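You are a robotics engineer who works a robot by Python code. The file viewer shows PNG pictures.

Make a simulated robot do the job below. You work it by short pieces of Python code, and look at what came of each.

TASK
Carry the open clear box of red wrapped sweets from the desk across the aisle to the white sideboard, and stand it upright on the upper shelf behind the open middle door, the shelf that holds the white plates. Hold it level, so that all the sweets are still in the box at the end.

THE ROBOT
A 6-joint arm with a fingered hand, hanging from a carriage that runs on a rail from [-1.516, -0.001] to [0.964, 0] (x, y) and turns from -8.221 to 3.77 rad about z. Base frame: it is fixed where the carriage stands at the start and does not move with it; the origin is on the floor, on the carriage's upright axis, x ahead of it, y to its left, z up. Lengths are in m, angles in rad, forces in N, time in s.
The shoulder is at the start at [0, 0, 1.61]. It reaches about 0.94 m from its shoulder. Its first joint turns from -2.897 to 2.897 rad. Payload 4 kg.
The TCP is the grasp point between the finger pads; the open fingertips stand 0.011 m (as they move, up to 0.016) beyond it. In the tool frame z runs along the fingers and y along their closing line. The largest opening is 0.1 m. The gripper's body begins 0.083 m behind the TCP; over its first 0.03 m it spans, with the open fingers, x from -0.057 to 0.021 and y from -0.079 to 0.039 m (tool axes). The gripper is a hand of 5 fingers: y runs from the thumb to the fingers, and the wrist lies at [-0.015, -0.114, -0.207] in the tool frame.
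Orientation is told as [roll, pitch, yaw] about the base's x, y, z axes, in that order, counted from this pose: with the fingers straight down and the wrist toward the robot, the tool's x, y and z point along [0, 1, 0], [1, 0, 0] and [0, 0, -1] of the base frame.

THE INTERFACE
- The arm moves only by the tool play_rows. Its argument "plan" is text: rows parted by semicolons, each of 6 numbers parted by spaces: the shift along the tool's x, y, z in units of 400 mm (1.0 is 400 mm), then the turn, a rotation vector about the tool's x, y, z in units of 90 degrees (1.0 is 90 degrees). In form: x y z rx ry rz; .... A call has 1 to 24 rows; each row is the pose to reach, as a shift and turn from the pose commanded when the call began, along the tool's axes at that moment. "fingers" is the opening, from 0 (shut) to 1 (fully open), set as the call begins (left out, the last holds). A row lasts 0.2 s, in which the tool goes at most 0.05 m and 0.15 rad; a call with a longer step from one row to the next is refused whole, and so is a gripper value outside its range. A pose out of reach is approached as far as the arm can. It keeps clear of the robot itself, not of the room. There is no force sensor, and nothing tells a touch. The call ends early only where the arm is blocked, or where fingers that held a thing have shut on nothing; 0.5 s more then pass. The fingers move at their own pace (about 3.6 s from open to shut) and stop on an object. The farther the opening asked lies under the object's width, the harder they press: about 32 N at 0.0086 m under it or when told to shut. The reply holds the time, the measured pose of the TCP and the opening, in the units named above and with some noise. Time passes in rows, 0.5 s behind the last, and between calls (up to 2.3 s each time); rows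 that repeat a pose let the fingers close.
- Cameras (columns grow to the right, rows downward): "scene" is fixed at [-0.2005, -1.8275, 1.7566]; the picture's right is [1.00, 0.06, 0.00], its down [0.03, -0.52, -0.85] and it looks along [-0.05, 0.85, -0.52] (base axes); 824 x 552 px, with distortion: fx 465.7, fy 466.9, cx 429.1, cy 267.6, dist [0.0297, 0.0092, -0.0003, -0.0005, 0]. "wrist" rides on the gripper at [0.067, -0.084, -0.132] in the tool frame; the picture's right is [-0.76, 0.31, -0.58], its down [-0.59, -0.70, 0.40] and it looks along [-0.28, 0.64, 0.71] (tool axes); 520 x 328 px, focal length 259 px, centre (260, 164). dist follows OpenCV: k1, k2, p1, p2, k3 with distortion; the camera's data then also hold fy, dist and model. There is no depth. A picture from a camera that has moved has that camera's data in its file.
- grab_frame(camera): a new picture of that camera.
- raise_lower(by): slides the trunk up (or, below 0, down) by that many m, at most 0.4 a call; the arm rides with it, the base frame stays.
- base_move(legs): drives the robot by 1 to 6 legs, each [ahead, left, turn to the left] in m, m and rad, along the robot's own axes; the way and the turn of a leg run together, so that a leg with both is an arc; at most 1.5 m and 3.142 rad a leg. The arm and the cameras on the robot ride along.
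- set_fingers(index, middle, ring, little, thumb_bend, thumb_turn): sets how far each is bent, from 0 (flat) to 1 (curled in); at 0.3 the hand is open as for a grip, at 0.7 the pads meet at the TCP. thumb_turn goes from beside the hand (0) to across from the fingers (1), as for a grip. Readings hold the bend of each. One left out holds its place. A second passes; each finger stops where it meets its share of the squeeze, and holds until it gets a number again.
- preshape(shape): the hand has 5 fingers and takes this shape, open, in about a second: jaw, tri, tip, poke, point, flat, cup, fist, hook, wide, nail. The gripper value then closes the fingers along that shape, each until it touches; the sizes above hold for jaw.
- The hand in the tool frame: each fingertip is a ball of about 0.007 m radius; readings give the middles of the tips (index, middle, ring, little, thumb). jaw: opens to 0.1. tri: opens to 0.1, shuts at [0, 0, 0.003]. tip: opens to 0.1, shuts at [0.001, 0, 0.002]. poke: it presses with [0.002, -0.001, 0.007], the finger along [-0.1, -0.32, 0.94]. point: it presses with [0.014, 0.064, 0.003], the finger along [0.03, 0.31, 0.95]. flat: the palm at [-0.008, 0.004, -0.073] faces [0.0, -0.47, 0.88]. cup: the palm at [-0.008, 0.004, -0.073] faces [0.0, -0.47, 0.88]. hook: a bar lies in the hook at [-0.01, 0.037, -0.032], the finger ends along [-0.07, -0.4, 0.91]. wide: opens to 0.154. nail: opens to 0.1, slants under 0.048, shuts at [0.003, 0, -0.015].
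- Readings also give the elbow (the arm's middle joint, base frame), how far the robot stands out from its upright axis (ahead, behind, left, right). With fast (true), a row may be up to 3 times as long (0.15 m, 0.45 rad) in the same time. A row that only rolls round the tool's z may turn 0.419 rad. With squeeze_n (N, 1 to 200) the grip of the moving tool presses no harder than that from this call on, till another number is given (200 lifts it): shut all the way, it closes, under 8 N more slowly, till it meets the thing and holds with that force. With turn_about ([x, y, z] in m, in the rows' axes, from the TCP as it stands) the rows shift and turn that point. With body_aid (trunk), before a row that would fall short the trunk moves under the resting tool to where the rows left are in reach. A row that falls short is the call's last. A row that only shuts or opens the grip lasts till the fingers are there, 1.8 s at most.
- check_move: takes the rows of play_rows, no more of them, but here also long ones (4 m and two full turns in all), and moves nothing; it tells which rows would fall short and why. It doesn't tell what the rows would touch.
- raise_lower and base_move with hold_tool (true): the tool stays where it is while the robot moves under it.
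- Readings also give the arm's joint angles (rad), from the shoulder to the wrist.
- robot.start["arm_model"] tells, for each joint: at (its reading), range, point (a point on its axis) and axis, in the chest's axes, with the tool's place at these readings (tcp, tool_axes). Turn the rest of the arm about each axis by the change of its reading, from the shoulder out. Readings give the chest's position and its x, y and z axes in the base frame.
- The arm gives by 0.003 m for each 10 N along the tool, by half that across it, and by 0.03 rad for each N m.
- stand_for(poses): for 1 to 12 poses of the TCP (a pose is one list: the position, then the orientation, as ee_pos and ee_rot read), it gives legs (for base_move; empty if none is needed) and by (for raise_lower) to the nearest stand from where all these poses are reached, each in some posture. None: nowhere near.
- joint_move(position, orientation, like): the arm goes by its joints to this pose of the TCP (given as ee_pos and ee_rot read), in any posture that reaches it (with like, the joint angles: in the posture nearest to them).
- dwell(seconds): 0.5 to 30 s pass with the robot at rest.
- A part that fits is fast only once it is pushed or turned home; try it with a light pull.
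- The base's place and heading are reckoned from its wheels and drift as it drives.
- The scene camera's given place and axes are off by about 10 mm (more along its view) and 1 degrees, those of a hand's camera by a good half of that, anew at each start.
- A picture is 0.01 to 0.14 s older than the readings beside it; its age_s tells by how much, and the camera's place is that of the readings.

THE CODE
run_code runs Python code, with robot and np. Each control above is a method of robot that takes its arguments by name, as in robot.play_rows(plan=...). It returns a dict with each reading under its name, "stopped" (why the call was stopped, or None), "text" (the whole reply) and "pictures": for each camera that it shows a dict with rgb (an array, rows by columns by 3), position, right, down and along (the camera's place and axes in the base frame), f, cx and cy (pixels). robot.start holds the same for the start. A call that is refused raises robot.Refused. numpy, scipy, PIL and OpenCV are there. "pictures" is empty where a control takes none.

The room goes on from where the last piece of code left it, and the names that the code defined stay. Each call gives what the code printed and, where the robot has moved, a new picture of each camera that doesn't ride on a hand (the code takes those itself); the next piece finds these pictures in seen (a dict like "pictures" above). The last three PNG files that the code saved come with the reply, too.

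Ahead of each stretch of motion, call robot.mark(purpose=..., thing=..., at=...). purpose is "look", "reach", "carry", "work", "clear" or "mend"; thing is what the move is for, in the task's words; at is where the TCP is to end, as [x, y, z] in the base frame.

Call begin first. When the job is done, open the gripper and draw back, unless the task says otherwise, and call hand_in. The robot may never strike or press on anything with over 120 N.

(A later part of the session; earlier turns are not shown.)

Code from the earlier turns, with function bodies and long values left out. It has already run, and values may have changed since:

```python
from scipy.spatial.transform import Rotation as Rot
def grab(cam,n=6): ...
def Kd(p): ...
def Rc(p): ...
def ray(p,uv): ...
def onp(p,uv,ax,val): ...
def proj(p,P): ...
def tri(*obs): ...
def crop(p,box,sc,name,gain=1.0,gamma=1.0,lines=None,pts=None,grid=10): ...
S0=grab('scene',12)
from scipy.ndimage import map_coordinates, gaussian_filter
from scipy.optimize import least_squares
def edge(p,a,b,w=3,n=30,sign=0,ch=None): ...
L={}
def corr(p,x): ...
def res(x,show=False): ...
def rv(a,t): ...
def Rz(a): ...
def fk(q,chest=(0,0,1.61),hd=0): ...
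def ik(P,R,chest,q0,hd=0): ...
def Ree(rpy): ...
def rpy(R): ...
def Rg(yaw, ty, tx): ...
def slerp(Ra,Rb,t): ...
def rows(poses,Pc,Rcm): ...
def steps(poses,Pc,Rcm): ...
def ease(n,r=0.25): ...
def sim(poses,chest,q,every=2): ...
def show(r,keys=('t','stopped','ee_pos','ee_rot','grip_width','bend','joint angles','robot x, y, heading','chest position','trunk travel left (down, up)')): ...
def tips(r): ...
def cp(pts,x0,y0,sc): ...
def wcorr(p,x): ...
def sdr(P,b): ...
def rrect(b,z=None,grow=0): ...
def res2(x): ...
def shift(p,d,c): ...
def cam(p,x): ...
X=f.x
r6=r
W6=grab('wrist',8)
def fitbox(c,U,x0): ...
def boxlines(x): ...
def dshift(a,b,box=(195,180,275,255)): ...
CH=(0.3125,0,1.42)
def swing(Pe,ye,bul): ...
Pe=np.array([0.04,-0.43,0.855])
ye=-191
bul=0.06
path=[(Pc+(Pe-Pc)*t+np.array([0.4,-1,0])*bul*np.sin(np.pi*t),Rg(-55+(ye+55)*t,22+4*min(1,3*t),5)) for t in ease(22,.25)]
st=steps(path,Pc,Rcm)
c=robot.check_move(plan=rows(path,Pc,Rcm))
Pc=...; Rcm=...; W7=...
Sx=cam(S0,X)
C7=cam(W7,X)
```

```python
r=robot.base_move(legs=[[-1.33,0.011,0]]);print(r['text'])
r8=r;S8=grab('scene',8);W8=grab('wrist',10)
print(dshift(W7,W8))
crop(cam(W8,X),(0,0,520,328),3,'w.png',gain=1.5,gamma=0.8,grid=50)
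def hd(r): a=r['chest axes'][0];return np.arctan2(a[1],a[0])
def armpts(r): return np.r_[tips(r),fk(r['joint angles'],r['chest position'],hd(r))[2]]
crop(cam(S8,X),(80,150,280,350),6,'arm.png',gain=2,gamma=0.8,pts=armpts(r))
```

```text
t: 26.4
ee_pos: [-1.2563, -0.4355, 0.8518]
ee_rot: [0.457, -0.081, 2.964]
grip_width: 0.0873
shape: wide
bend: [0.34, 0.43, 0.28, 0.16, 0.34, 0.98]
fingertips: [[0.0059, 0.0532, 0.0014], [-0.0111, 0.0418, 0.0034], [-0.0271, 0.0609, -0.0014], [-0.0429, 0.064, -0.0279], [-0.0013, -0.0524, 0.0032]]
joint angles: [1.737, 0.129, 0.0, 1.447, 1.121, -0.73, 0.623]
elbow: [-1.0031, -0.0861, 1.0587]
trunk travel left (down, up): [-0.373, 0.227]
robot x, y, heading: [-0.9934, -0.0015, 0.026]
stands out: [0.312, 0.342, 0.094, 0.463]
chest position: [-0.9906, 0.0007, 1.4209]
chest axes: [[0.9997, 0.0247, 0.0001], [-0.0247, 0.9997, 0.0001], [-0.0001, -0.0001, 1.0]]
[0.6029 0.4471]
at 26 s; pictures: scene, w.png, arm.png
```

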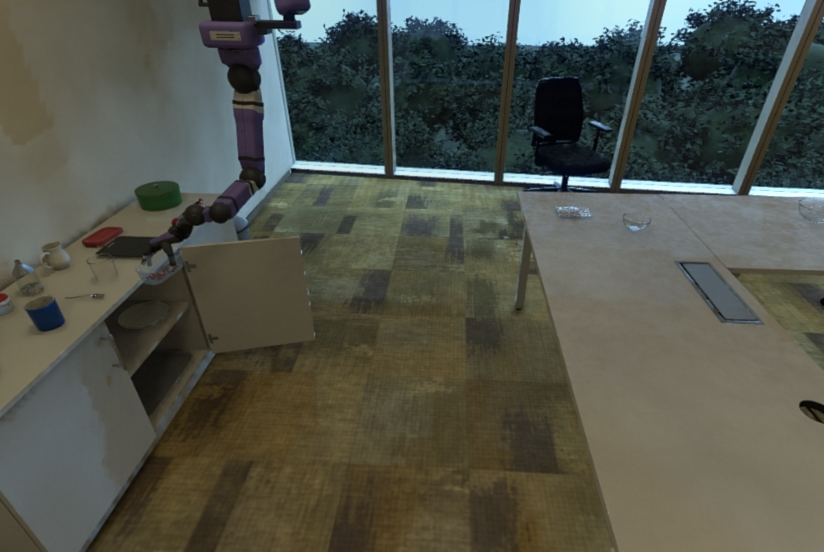

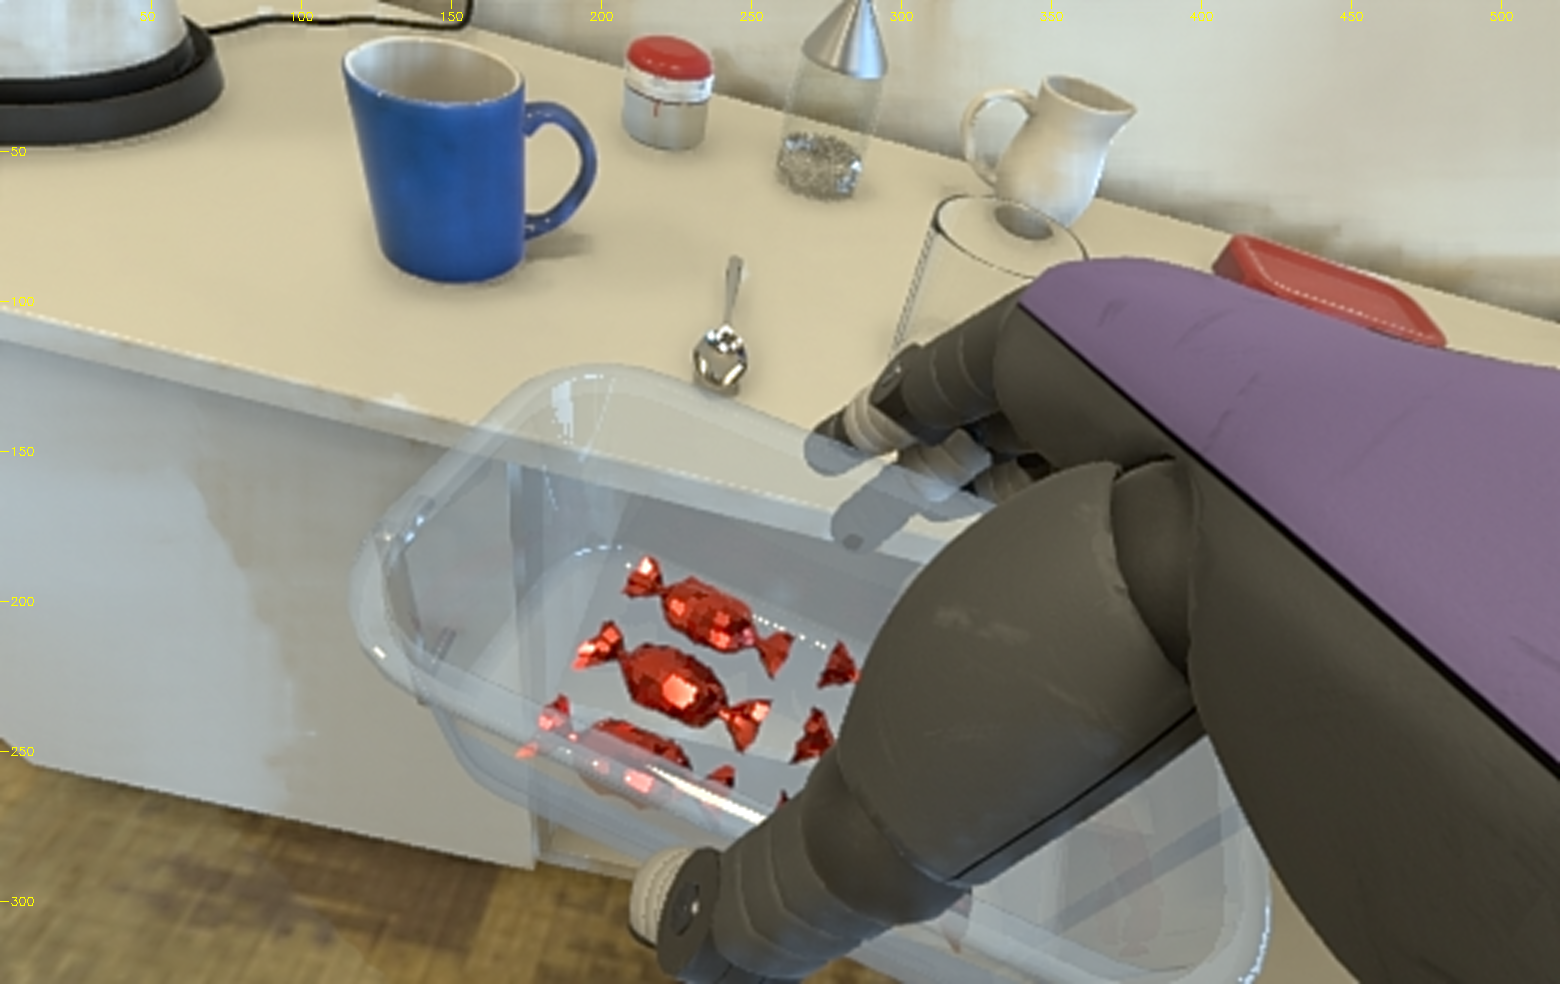

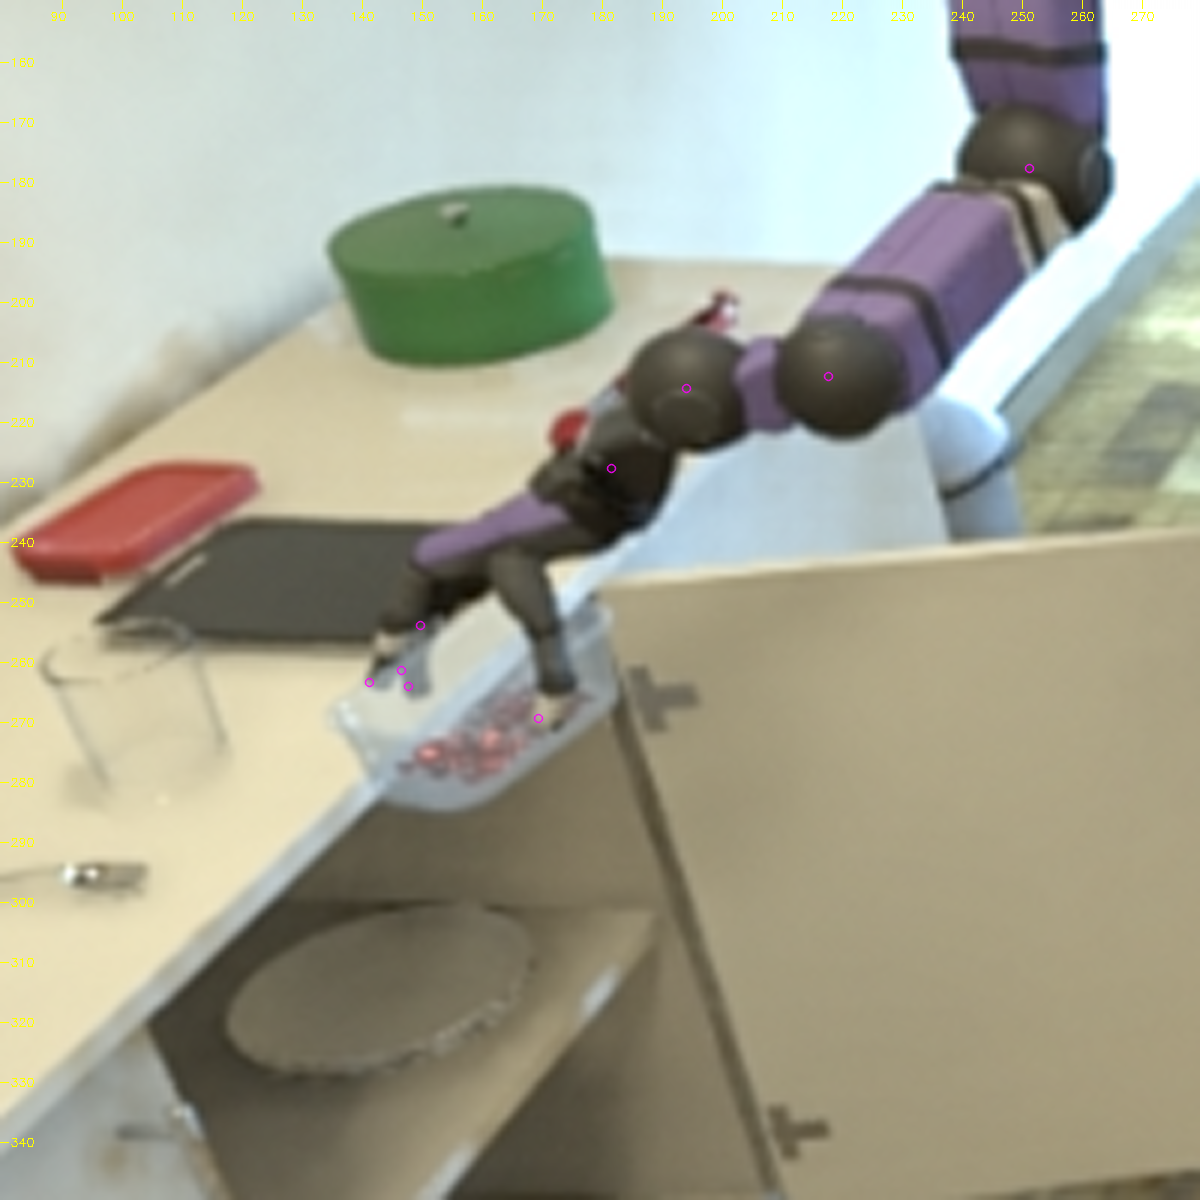

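```python
C8=cam(W8,X)
e=[onp(C8,u,2,0.725) for u in[(0,101),(150,140),(260,166)]];print(e)
print('door2 top',onp(C8,(169,153),2,0.70),'bottom',onp(C8,(177,289),2,0.07))
if max(a[0] for a in e)<-1.38:
    r=robot.raise_lower(by=-0.372);print(r['text'])
    r9=r;S9=grab('scene',8);W9=grab('wrist',12)
    print(dshift(W8,W9))
    crop(cam(W9,X),(0,0,520,328),3,'w.png',gain=1.5,gamma=0.8,grid=20)
    crop(cam(S9,X),(90,220,310,420),6,'arm.png',gain=2,gamma=0.8,pts=armpts(r))
```

```text
[array([-1.4195, -0.7956,  0.725 ]), array([-1.4152, -0.59  ,  0.725 ]), array([-1.4168, -0.433 ,  0.725 ])]
door2 top [-1.4225 -0.5672  0.7   ] bottom [-1.4243 -0.5699  0.07  ]
t: 31.2
ee_pos: [-1.2581, -0.4351, 0.4811]
ee_rot: [0.457, -0.081, 2.964]
grip_width: 0.087
shape: wide
bend: [0.33, 0.43, 0.28, 0.16, 0.34, 0.98]
fingertips: [[0.0059, 0.0532, 0.0014], [-0.0111, 0.0418, 0.0034], [-0.0271, 0.0609, -0.0014], [-0.0429, 0.064, -0.0279], [0.0007, -0.0533, 0.0033]]
joint angles: [1.737, 0.129, 0.0, 1.452, 1.124, -0.731, 0.618]
elbow: [-1.0044, -0.0825, 0.6855]
trunk travel left (down, up): [-0.001, 0.599]
robot x, y, heading: [-0.9936, -0.0015, 0.026]
stands out: [0.312, 0.343, 0.094, 0.463]
chest position: [-0.9908, 0.0011, 1.0481]
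chest axes: [[0.9997, 0.0247, 0.0], [-0.0247, 0.9997, 0.0001], [0.0, -0.0001, 1.0]]
[-0.3327  0.2688]
at 31 s; pictures: scene, w.png, arm.png
```

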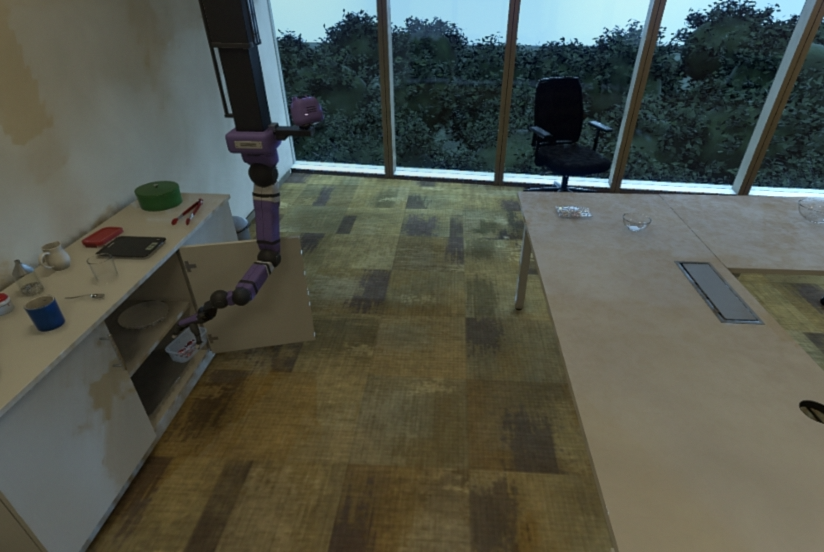

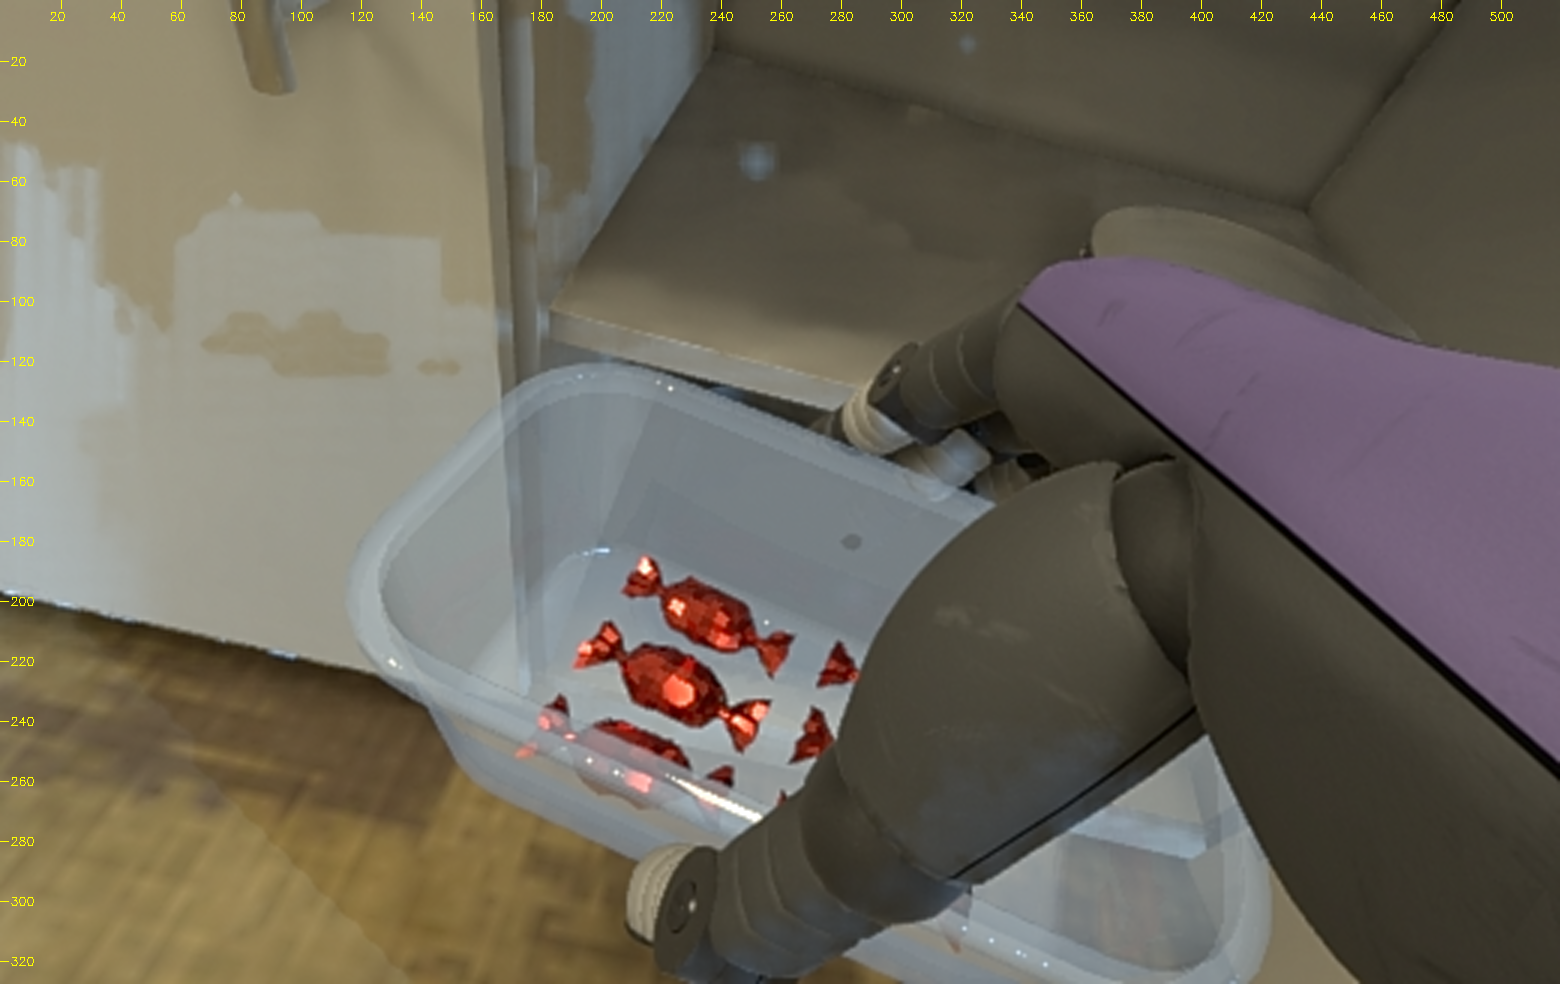

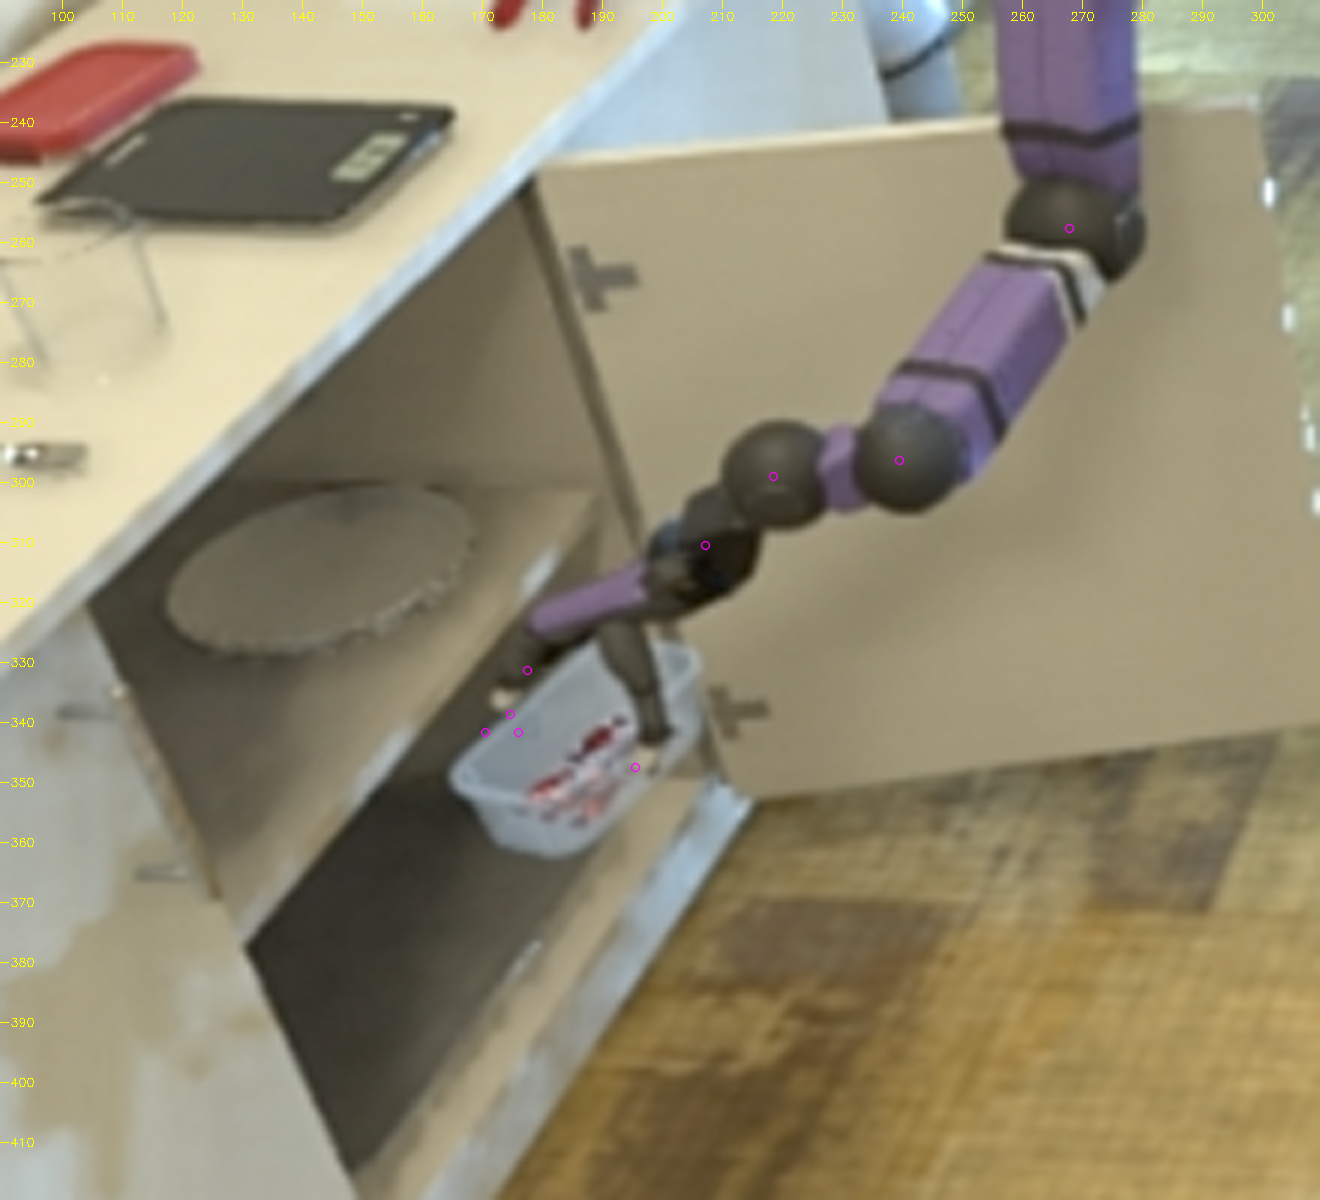

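```python
def enh(p,box,sc,name):
    x0,y0,x1,y1=box
    g=p['rgb'].mean(2);d=g-gaussian_filter(g,8)
    q=dict(p);q['rgb']=np.repeat(np.clip(128+d*9,0,255)[...,None],3,2);crop(q,box,sc,name)
crop(W9,(150,0,330,150),8,'a.png',gain=2.0,gamma=0.9)
enh(W8,(130,125,430,328),5,'b.png')
crop(W9,(100,50,490,328),4,'c.png',gain=1.7,gamma=0.9)
```

```text
at 31 s; pictures: a.png, b.png, c.png
```

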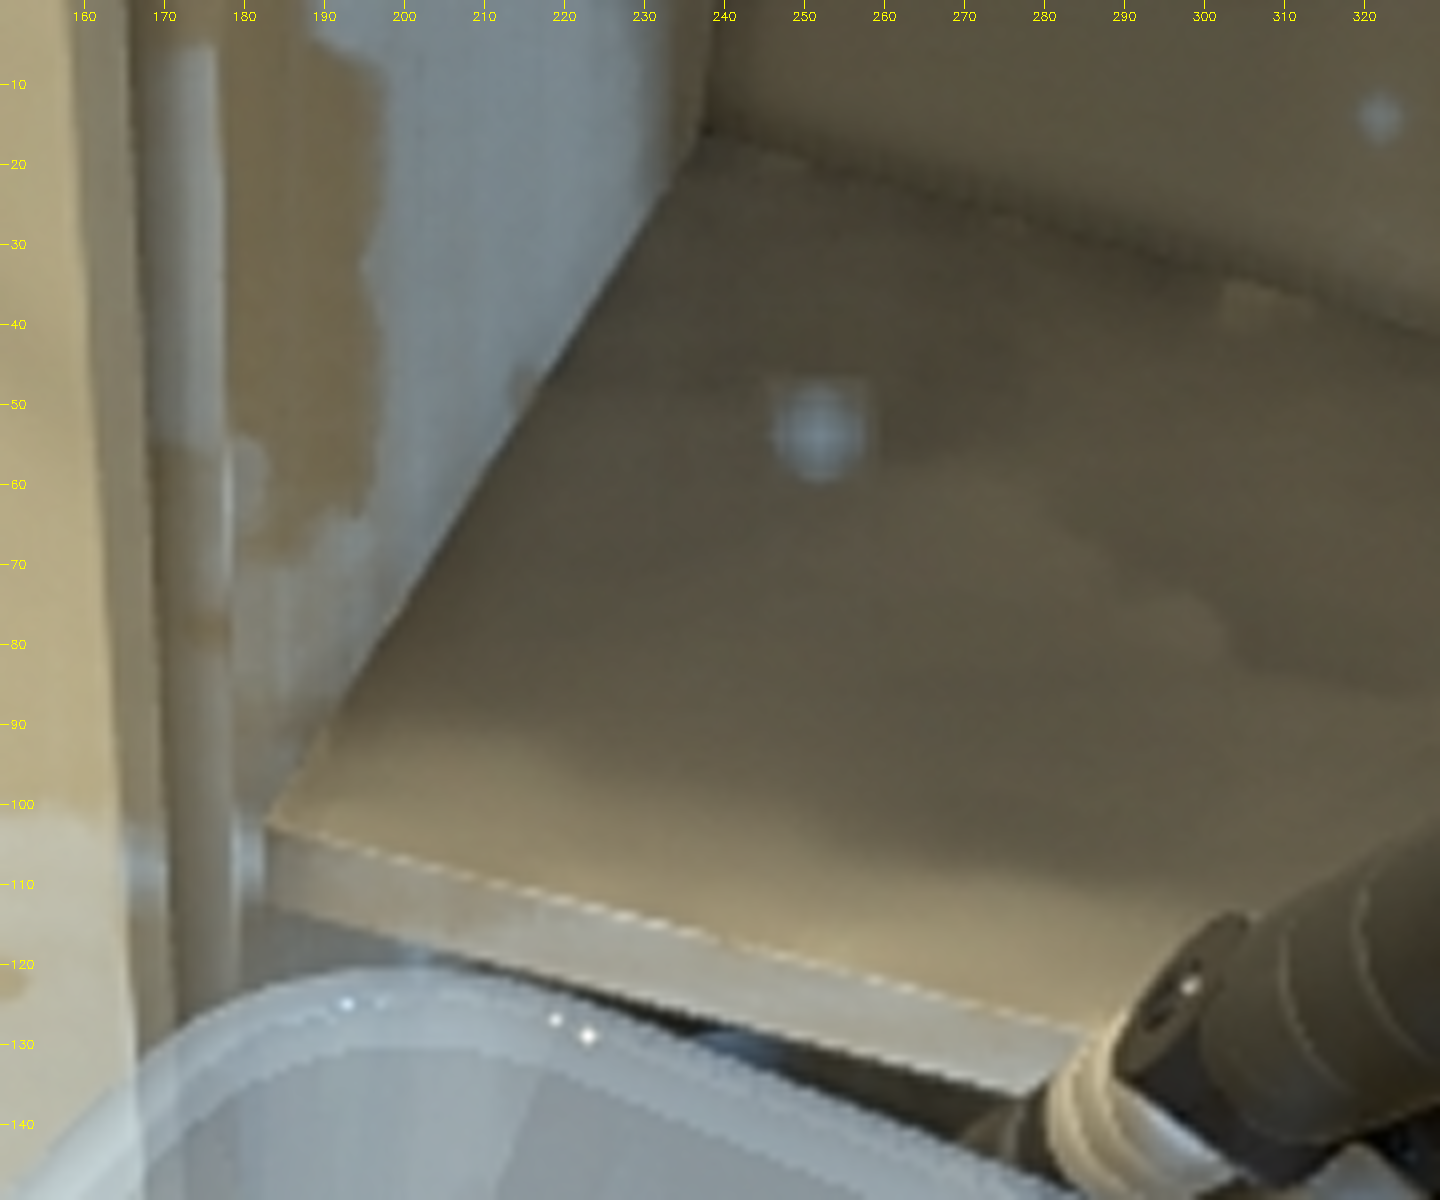

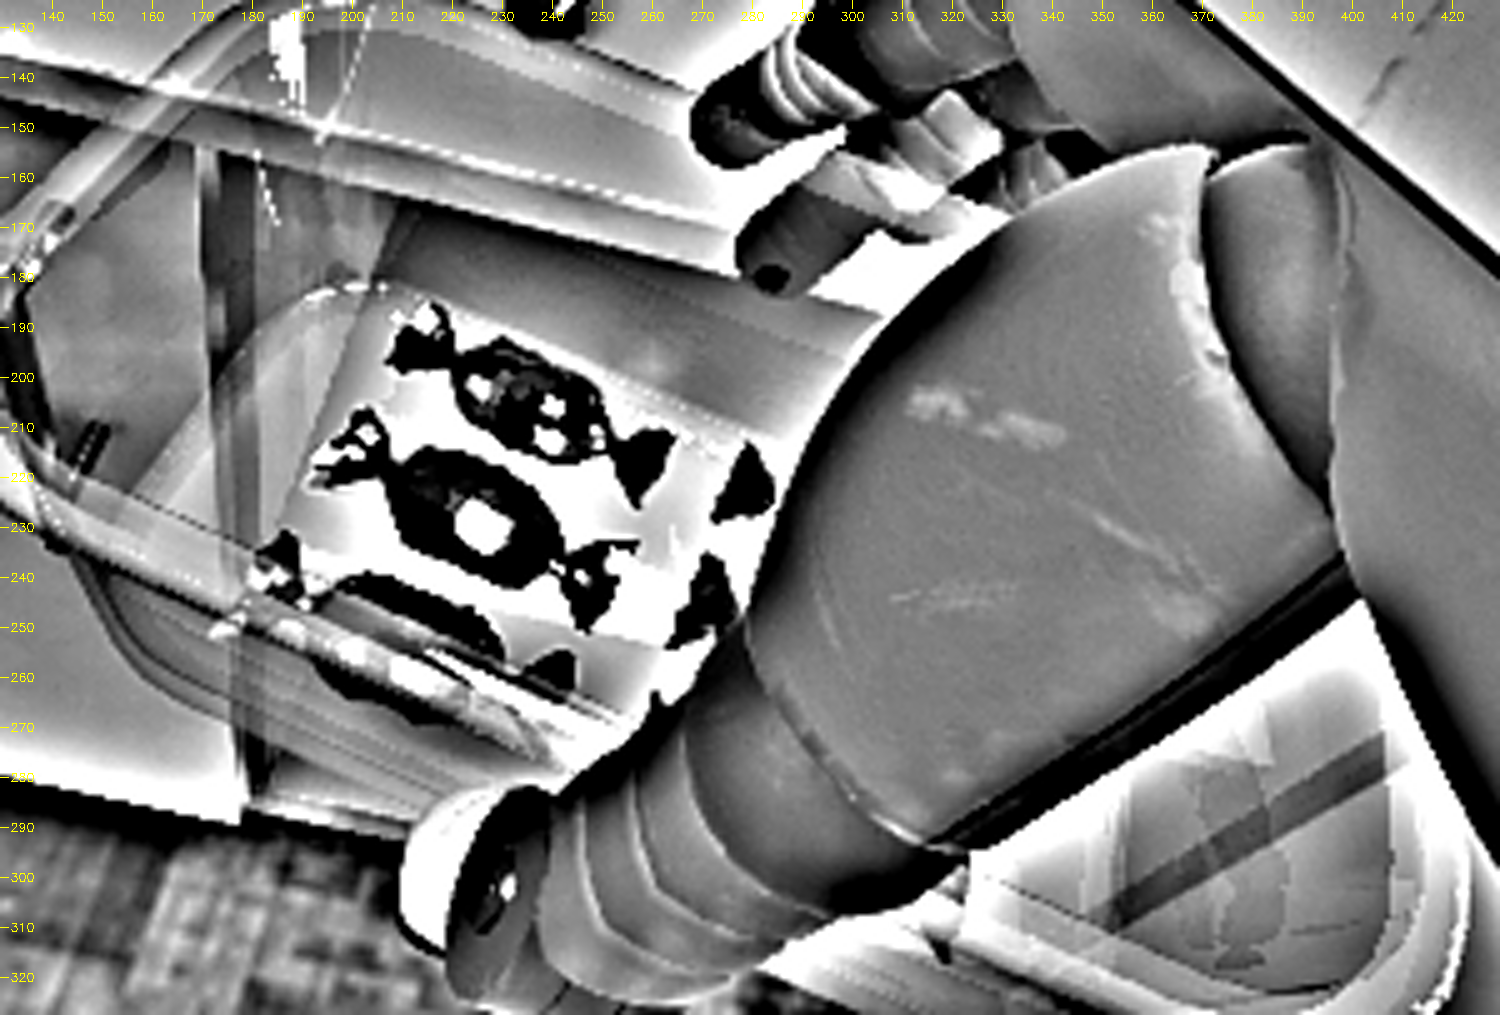

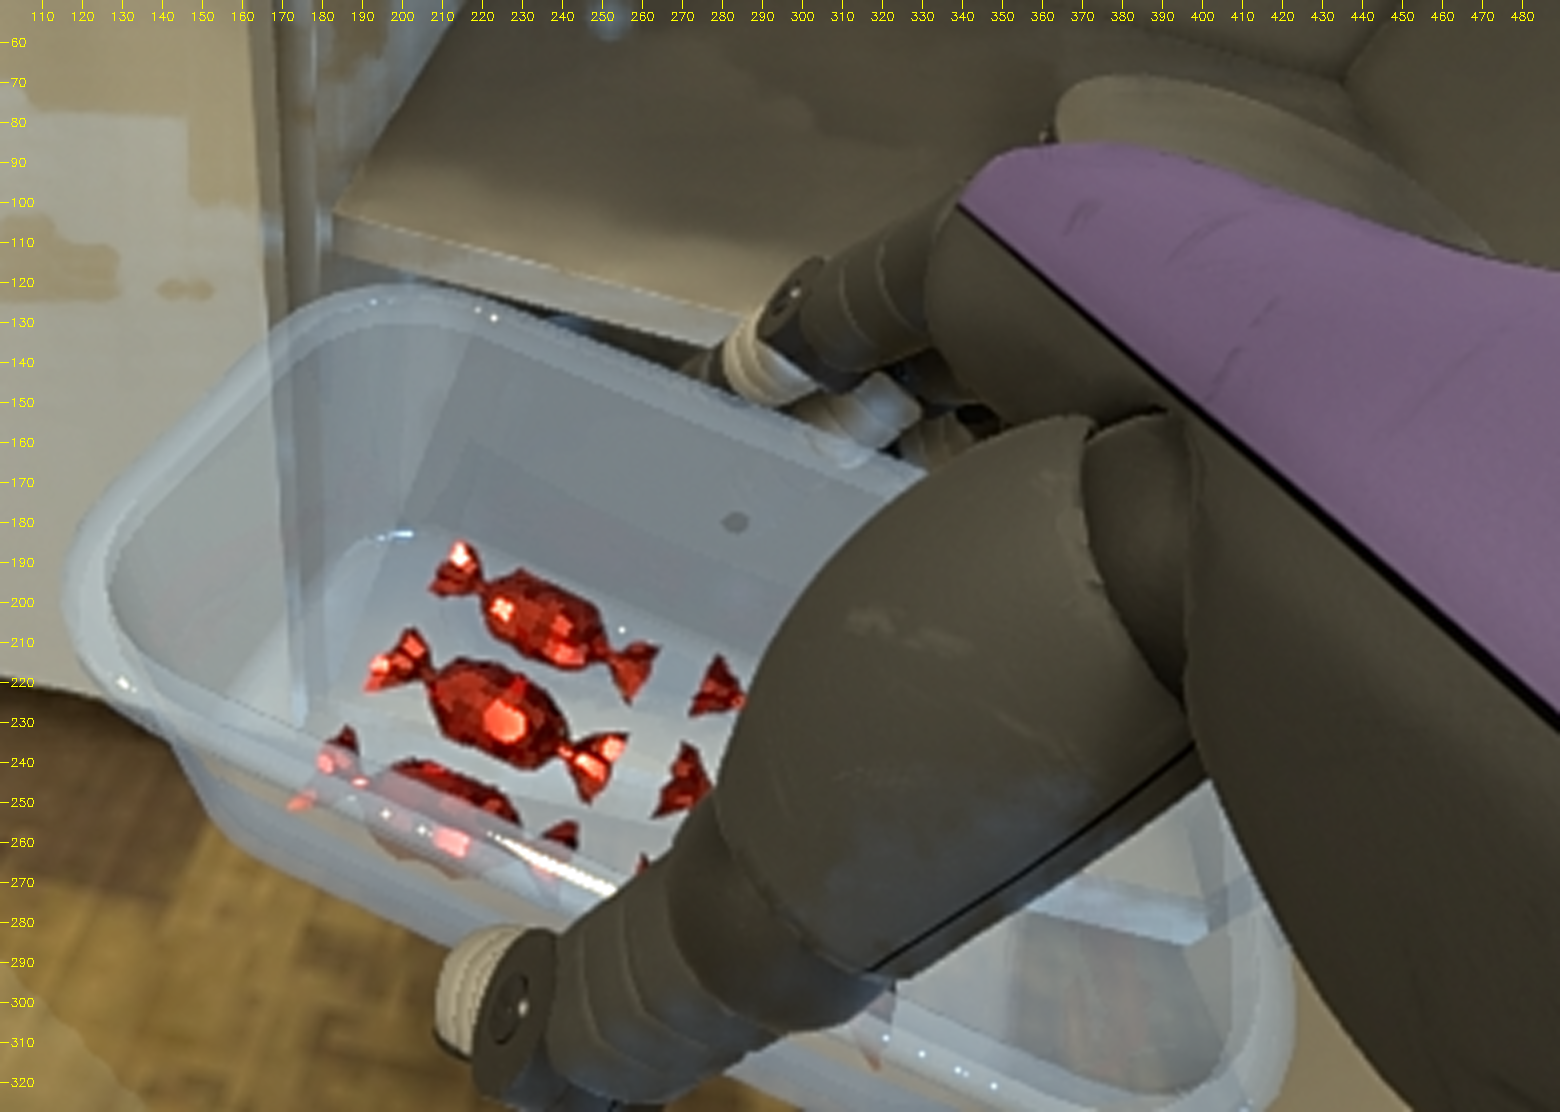

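```python
def linres(c,u,P,dv):
    o,v=ray(c,u);n=np.cross(P-o,dv);n/=np.linalg.norm(n);return v@n*c['f']
a8=armpts(r8);a9=armpts(r9)
armobs=[(a8[5+5],cp((692,389),80,150,6)),(a8[5+4],cp((839,376),80,150,6)),(a9[5+5],cp((779,474),90,220,6)),(a9[5+4],cp((909,458),90,220,6)),(a9[5+3],cp((1074,229),90,220,6))]
pl9=cp([(1055,115),(1070,88),(1130,74),(1200,83),(1300,122),(1400,178),(1490,245)],100,50,4)
plS=cp([(166,545),(200,490),(280,441),(370,423),(440,432),(473,470),(440,520),(370,560),(290,583),(210,583)],90,230,6)
def cams(x):
    Xw=X.copy();Xw[7:13]+=x[0:6]
    return corr(cam(S0,X),x[6:12]),cam(W8,Xw),cam(W9,Xw)
def res3(x):
    s_,c8,c9=cams(x)
    yaw,xs_,yl,zs,dep,wid,xt,zt,zt2,xd,yd,px,py,pz,pr=x[12:]
    ex,ey,ez=Rz(yaw).T;C=np.array([xs_,yl,zs])
    r=list(x[:3]/0.003)+list(x[3:6]/0.0015)+list(x[6:9]/0.003)+list(x[9:12]/[.01,.006,.004])+[(yaw-0.002)/0.01]
    for P,u in armobs: r+=list((proj(s_,P)[0]-u)/0.7)
    for c,u in[(c9,(183,102.3)),(c9,(285,128.3)),(c8,(231,248.5)),(c8,(260,253)),(s_,(129,371))]: r.append(linres(c,u,C,ey)/0.7)
    for c,u in[(c9,(183,102)),(c9,(230,26.5)),(c8,(209,166)),(c8,(186,229))]: r.append(linres(c,u,C,ex)/0.7)
    r+=list((proj(c9,C-ex*dep)[0]-(237.5,16))/1)+list((proj(c9,C-ex*dep+ey*wid)[0]-(435,70))/1)+list((proj(s_,C+ey*wid)[0]-(188.5,301))/.7)
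    for c,u in[(c8,(0,101.3)),(c8,(150,140)),(c8,(260,167))]+[(s_,u) for u in L['sb_top'][0]['px']]: r.append(linres(c,u,np.array([xt,-.4,zt]),ey)/0.7)
    for c,u in[(c8,(0,113)),(c8,(130,143.5)),(c8,(300,186.5))]+[(s_,u) for u in L['sb_top_low'][0]['px']]: r.append(linres(c,u,np.array([xt,-.4,zt2]),ey)/0.7)
    for c,u in[(c8,(168.5,153)),(c8,(177.5,289)),(c9,(158,0)),(c9,(166.5,131))]+[(s_,u) for u in L['door2_edge'][0]['px']]: r.append(linres(c,u,np.array([xd,yd,0]),ez)/0.7)
    for c,U in[(c9,pl9),(s_,plS)]:
        for u in U: r.append((np.linalg.norm(onp(c,u,2,pz)[:2]-[px,py])-pr)/0.004)
    return np.array(r)
f=least_squares(res3,np.r_[np.zeros(12),0,-1.455,-.55,.40,.35,.5,-1.415,.725,.70,-1.42,-.565,-1.57,-.19,.43,.1],x_scale=.01);Y=f.x
sd=np.sqrt(np.diag(np.linalg.inv(f.jac.T@f.jac)))
print(Y[:12]);print({k:(round(v,4),round(e,4)) for k,v,e in zip('yaw xs yl zs dep wid xt zt zt2 xd yd px py pz pr'.split(),Y[12:].tolist(),sd[12:].tolist())});print(f.fun.round(1))
rim9=cp([(62,595),(78,520),(170,418),(260,337),(330,293),(400,282),(460,294),(600,348),(750,405),(920,468),(1283,905),(1296,990),(1287,1050),(1245,1105),(800,1100),(560,920),(400,845),(240,772),(130,717),(78,660)],100,50,4)
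xb9=fitbox(cam(W9,X),rim9,np.r_[-1.255,-.43,.5,0,0,-1.78])
```

```text
[-0.0023 -0.0005  0.0021 -0.0002 -0.0012  0.0004  0.0004 -0.0017 -0.0002 -0.006  -0.0007  0.0003]
{'yaw': (-0.0007, 0.0034), 'xs': (-1.4413, 0.003), 'yl': (-0.5518, 0.0021), 'zs': (0.4132, 0.0024), 'dep': (0.3702, 0.0068), 'wid': (0.4871, 0.0058), 'xt': (-1.4405, 0.0149), 'zt': (0.7017, 0.0144), 'zt2': (0.6803, 0.0154), 'xd': (-1.4188, 0.0032), 'yd': (-0.5657, 0.0019), 'px': (-1.5734, 0.0051), 'py': (-0.1993, 0.0043), 'pz': (0.4401, 0.0032), 'pr': (0.0995, 0.0014)}
[-0.8 -0.2  0.7 -0.1 -0.8  0.3  0.1 -0.6 -0.1 -0.6 -0.1  0.1 -0.3  0.3 -0.4 -0.8 -0.3 -0.   0.4 -1.   0.3  0.1 -0.4  0.2 -0.2  1.8 -0.8 -1.3 -0.8
 -0.   1.5  0.5 -0.3 -0.9 -0.4  0.8  0.7  0.2 -1.2  0.5  0.3 -0.2  0.2  0.5 -1.1  0.7  0.1 -0.1 -0.4  0.6 -0.1  0.2  0.1 -0.1 -0.7 -0.2  0.3  0.9
 -0.5 -0.8  0.7  0.  -0.6  0.7 -0.  -0.5  0.1  0.1 -0.1  0.2  0.4]
box [-1.2482 -0.4363  0.5026] [  -3.7009    4.7677 -107.5495] rms 2.34 sd [0.0002 0.0004 0.0002 0.0043 0.0074 0.0056]
at 31 s; pictures: none, as the robot has not moved
```

```python
xb9=fitbox(cam(W9,X),np.delete(rim9,14,0),np.r_[-1.255,-.43,.5,0,0,-1.78])
Pm=np.array([-1.2575,-0.4353,0.4805]);Rm=Ree(r9['ee_rot'])
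bT=Rm.T@(xb9[:3]-Pm);bR=Rm.T@Rot.from_euler('xyz',xb9[3:]).as_matrix()
def boxat(P,R): return np.r_[P+R@bT,Rot.from_matrix(R@bR).as_euler('xyz')]
CH2=(-0.9907,0.001,1.0481)
for yaw in(-186,-190):
  for x in(-1.535,-1.545):
    P=np.array([x,-0.422,0.452]);R=Rg(yaw,26,5)
    q=sim([(P+[0,0,.025],R),(P,R),(P-[0,0,.012],R)],CH2,[2.3,.6,0,.6,.5,-.4,.8],1)
    bl=boxlines(boxat(P,R));print('   rim',bl[0].min(0),bl[0].max(0),'bottom',bl[1].min(0),bl[1].max(0),'cam',P+R@[.067,-.084,-.132])
```

```text
box [-1.2499 -0.4321  0.5018] [  -1.3203    0.7069 -101.4323] rms 1.22 sd [0.0002 0.0005 0.0002 0.0051 0.0087 0.0084]
0 [-1.535 -0.422  0.477] [ 2.41  0.5   0.    0.89  0.31 -0.55  0.7 ] 0.0 0.45 el [-1.15 -0.14  0.74] j5 [-1.325 -0.3    0.659] wr [-1.395 -0.332  0.646]
1 [-1.535 -0.422  0.452] [ 2.41  0.54  0.    0.74  0.29 -0.45  0.73] 0.0 0.45 el [-1.16 -0.15  0.75] j5 [-1.327 -0.3    0.642] wr [-1.395 -0.332  0.621]
2 [-1.535 -0.422  0.44 ] [ 2.41  0.57  0.    0.65  0.28 -0.39  0.75] 0.0 0.45 el [-1.16 -0.15  0.76] j5 [-1.328 -0.301  0.635] wr [-1.395 -0.332  0.609]
   rim [-1.5795 -0.5022  0.471 ] [-1.4756 -0.3344  0.4756] bottom [-1.5711 -0.4912  0.4153] [-1.4871 -0.3433  0.4193] cam [-1.4392 -0.4344  0.5921]
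0 [-1.545 -0.422  0.477] [ 2.42  0.53  0.    0.84  0.29 -0.53  0.7 ] 0.0 0.44 el [-1.16 -0.14  0.75] j5 [-1.335 -0.3    0.661] wr [-1.405 -0.332  0.646]
1 [-1.545 -0.422  0.452] [ 2.43  0.58  0.    0.67  0.27 -0.42  0.74] 0.0 0.44 el [-1.17 -0.15  0.76] j5 [-1.338 -0.301  0.644] wr [-1.405 -0.332  0.621]
2 [-1.545 -0.422  0.44 ] [ 2.43  0.61  0.    0.57  0.26 -0.35  0.75] 0.0 0.44 el [-1.18 -0.16  0.77] j5 [-1.339 -0.302  0.637] wr [-1.405 -0.332  0.609]
   rim [-1.5895 -0.5022  0.471 ] [-1.4856 -0.3344  0.4756] bottom [-1.5811 -0.4912  0.4153] [-1.4971 -0.3433  0.4193] cam [-1.4492 -0.4344  0.5921]
0 [-1.535 -0.422  0.477] [ 2.37  0.52  0.    0.86  0.4  -0.55  0.72] 0.0 0.49 el [-1.15 -0.15  0.74] j5 [-1.318 -0.314  0.66 ] wr [-1.39  -0.342  0.646]
1 [-1.535 -0.422  0.452] [ 2.38  0.56  0.    0.71  0.37 -0.44  0.77] 0.0 0.48 el [-1.16 -0.16  0.75] j5 [-1.32  -0.314  0.643] wr [-1.39  -0.342  0.621]
2 [-1.535 -0.422  0.44 ] [ 2.38  0.59  0.    0.61  0.36 -0.38  0.79] 0.0 0.48 el [-1.16 -0.16  0.76] j5 [-1.321 -0.315  0.635] wr [-1.39  -0.342  0.609]
   rim [-1.5827 -0.5032  0.471 ] [-1.472  -0.3345  0.4756] bottom [-1.5743 -0.4922  0.4153] [-1.4832 -0.3432  0.4193] cam [-1.4403 -0.4411  0.5921]
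0 [-1.545 -0.422  0.477] [ 2.39  0.55  0.    0.81  0.38 -0.53  0.73] 0.0 0.47 el [-1.16 -0.15  0.75] j5 [-1.328 -0.314  0.661] wr [-1.4   -0.342  0.646]
1 [-1.545 -0.422  0.452] [ 2.39  0.6   0.    0.64  0.35 -0.41  0.78] 0.0 0.47 el [-1.17 -0.16  0.76] j5 [-1.33  -0.315  0.645] wr [-1.4   -0.342  0.621]
2 [-1.545 -0.422  0.44 ] [ 2.39  0.64  0.    0.52  0.34 -0.34  0.8 ] 0.0 0.47 el [-1.18 -0.17  0.77] j5 [-1.332 -0.315  0.638] wr [-1.4   -0.342  0.609]
   rim [-1.5927 -0.5032  0.471 ] [-1.482  -0.3345  0.4756] bottom [-1.5843 -0.4922  0.4153] [-1.4932 -0.3432  0.4193] cam [-1.4503 -0.4411  0.5921]
at 31 s; pictures: none, as the robot has not moved
```

```python
Pc=np.array([-1.2565,-0.435,0.483]);Rcm=Rz(0.0247-0.008)@Rg(-191,26,5)
Ph=np.array([-1.538,-0.428,0.473]);Rh=Rg(-189,26,5)
path=[(Pc+(Ph-Pc)*t,slerp(Rcm,Rh,t)) for t in ease(13,.35)]
print(steps(path,Pc,Rcm))
c=robot.check_move(plan=rows(path+[(Ph-[0,0,.03],Rh)],Pc,Rcm));print(c['text'])
if 'every row is in reach' in c['text']:
    robot.mark(purpose='carry',thing='open clear box of red wrapped sweets',at=[-1.538,-0.428,0.452])
    r=robot.play_rows(plan=rows(path,Pc,Rcm));show(r)
    Pc,Rcm=Ph,Rh;print(rpy(Rh))
    r10=r;S10=grab('scene',8);W10=grab('wrist',12)
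    print(dshift(W9,W10))
    C=Y[13:16];sh=[C,C-[Y[16],0,0],C+[-Y[16],Y[17],0],C+[0,Y[17],0],C]
    circ=[[Y[23]+Y[26]*np.cos(a),Y[24]+Y[26]*np.sin(a),Y[25]] for a in np.linspace(0,6.2832,25)]
    Xw=X.copy();Xw[7:13]+=Y[:6]
    crop(cam(W10,Xw),(0,0,520,328),3,'w.png',gain=1.7,gamma=0.8,grid=20,lines=[sh,circ])
    crop(cam(W10,Xw),(0,0,520,328),3,'w2.png',gain=1.7,gamma=0.9,grid=20)
    crop(cam(S10,X),(80,240,260,400),7,'arm.png',gain=2.2,gamma=0.8)
```

```text
(np.float64(0.033170209794150016), 0.00214333666058175)
every row is in reach
fingertips at the last pose, as now bent (base frame): [[-1.591, -0.426, 0.445], [-1.577, -0.414, 0.434], [-1.594, -0.393, 0.434], [-1.592, -0.369, 0.451], [-1.486, -0.439, 0.432]]
{'t': 35.0, 'stopped': None, 'ee_pos': [-1.5388, -0.4296, 0.4679], 'ee_rot': [0.453, -0.079, 2.981], 'grip_width': 0.087, 'bend': [0.33, 0.43, 0.28, 0.16, 0.34, 0.98], 'joint angles': [2.407, 0.559, 0.0, 0.763, 0.36, -0.501, 0.745], 'robot x, y, heading': [-0.9936, -0.0015, 0.026], 'chest position': [-0.9902, 0.0003, 1.0503], 'trunk travel left (down, up)': [-0.001, 0.599]}
[ 0.4538 -0.0873  2.9845]
[0.4228 0.2478]
at 35 s; pictures: scene, w.png, w2.png, arm.png
```

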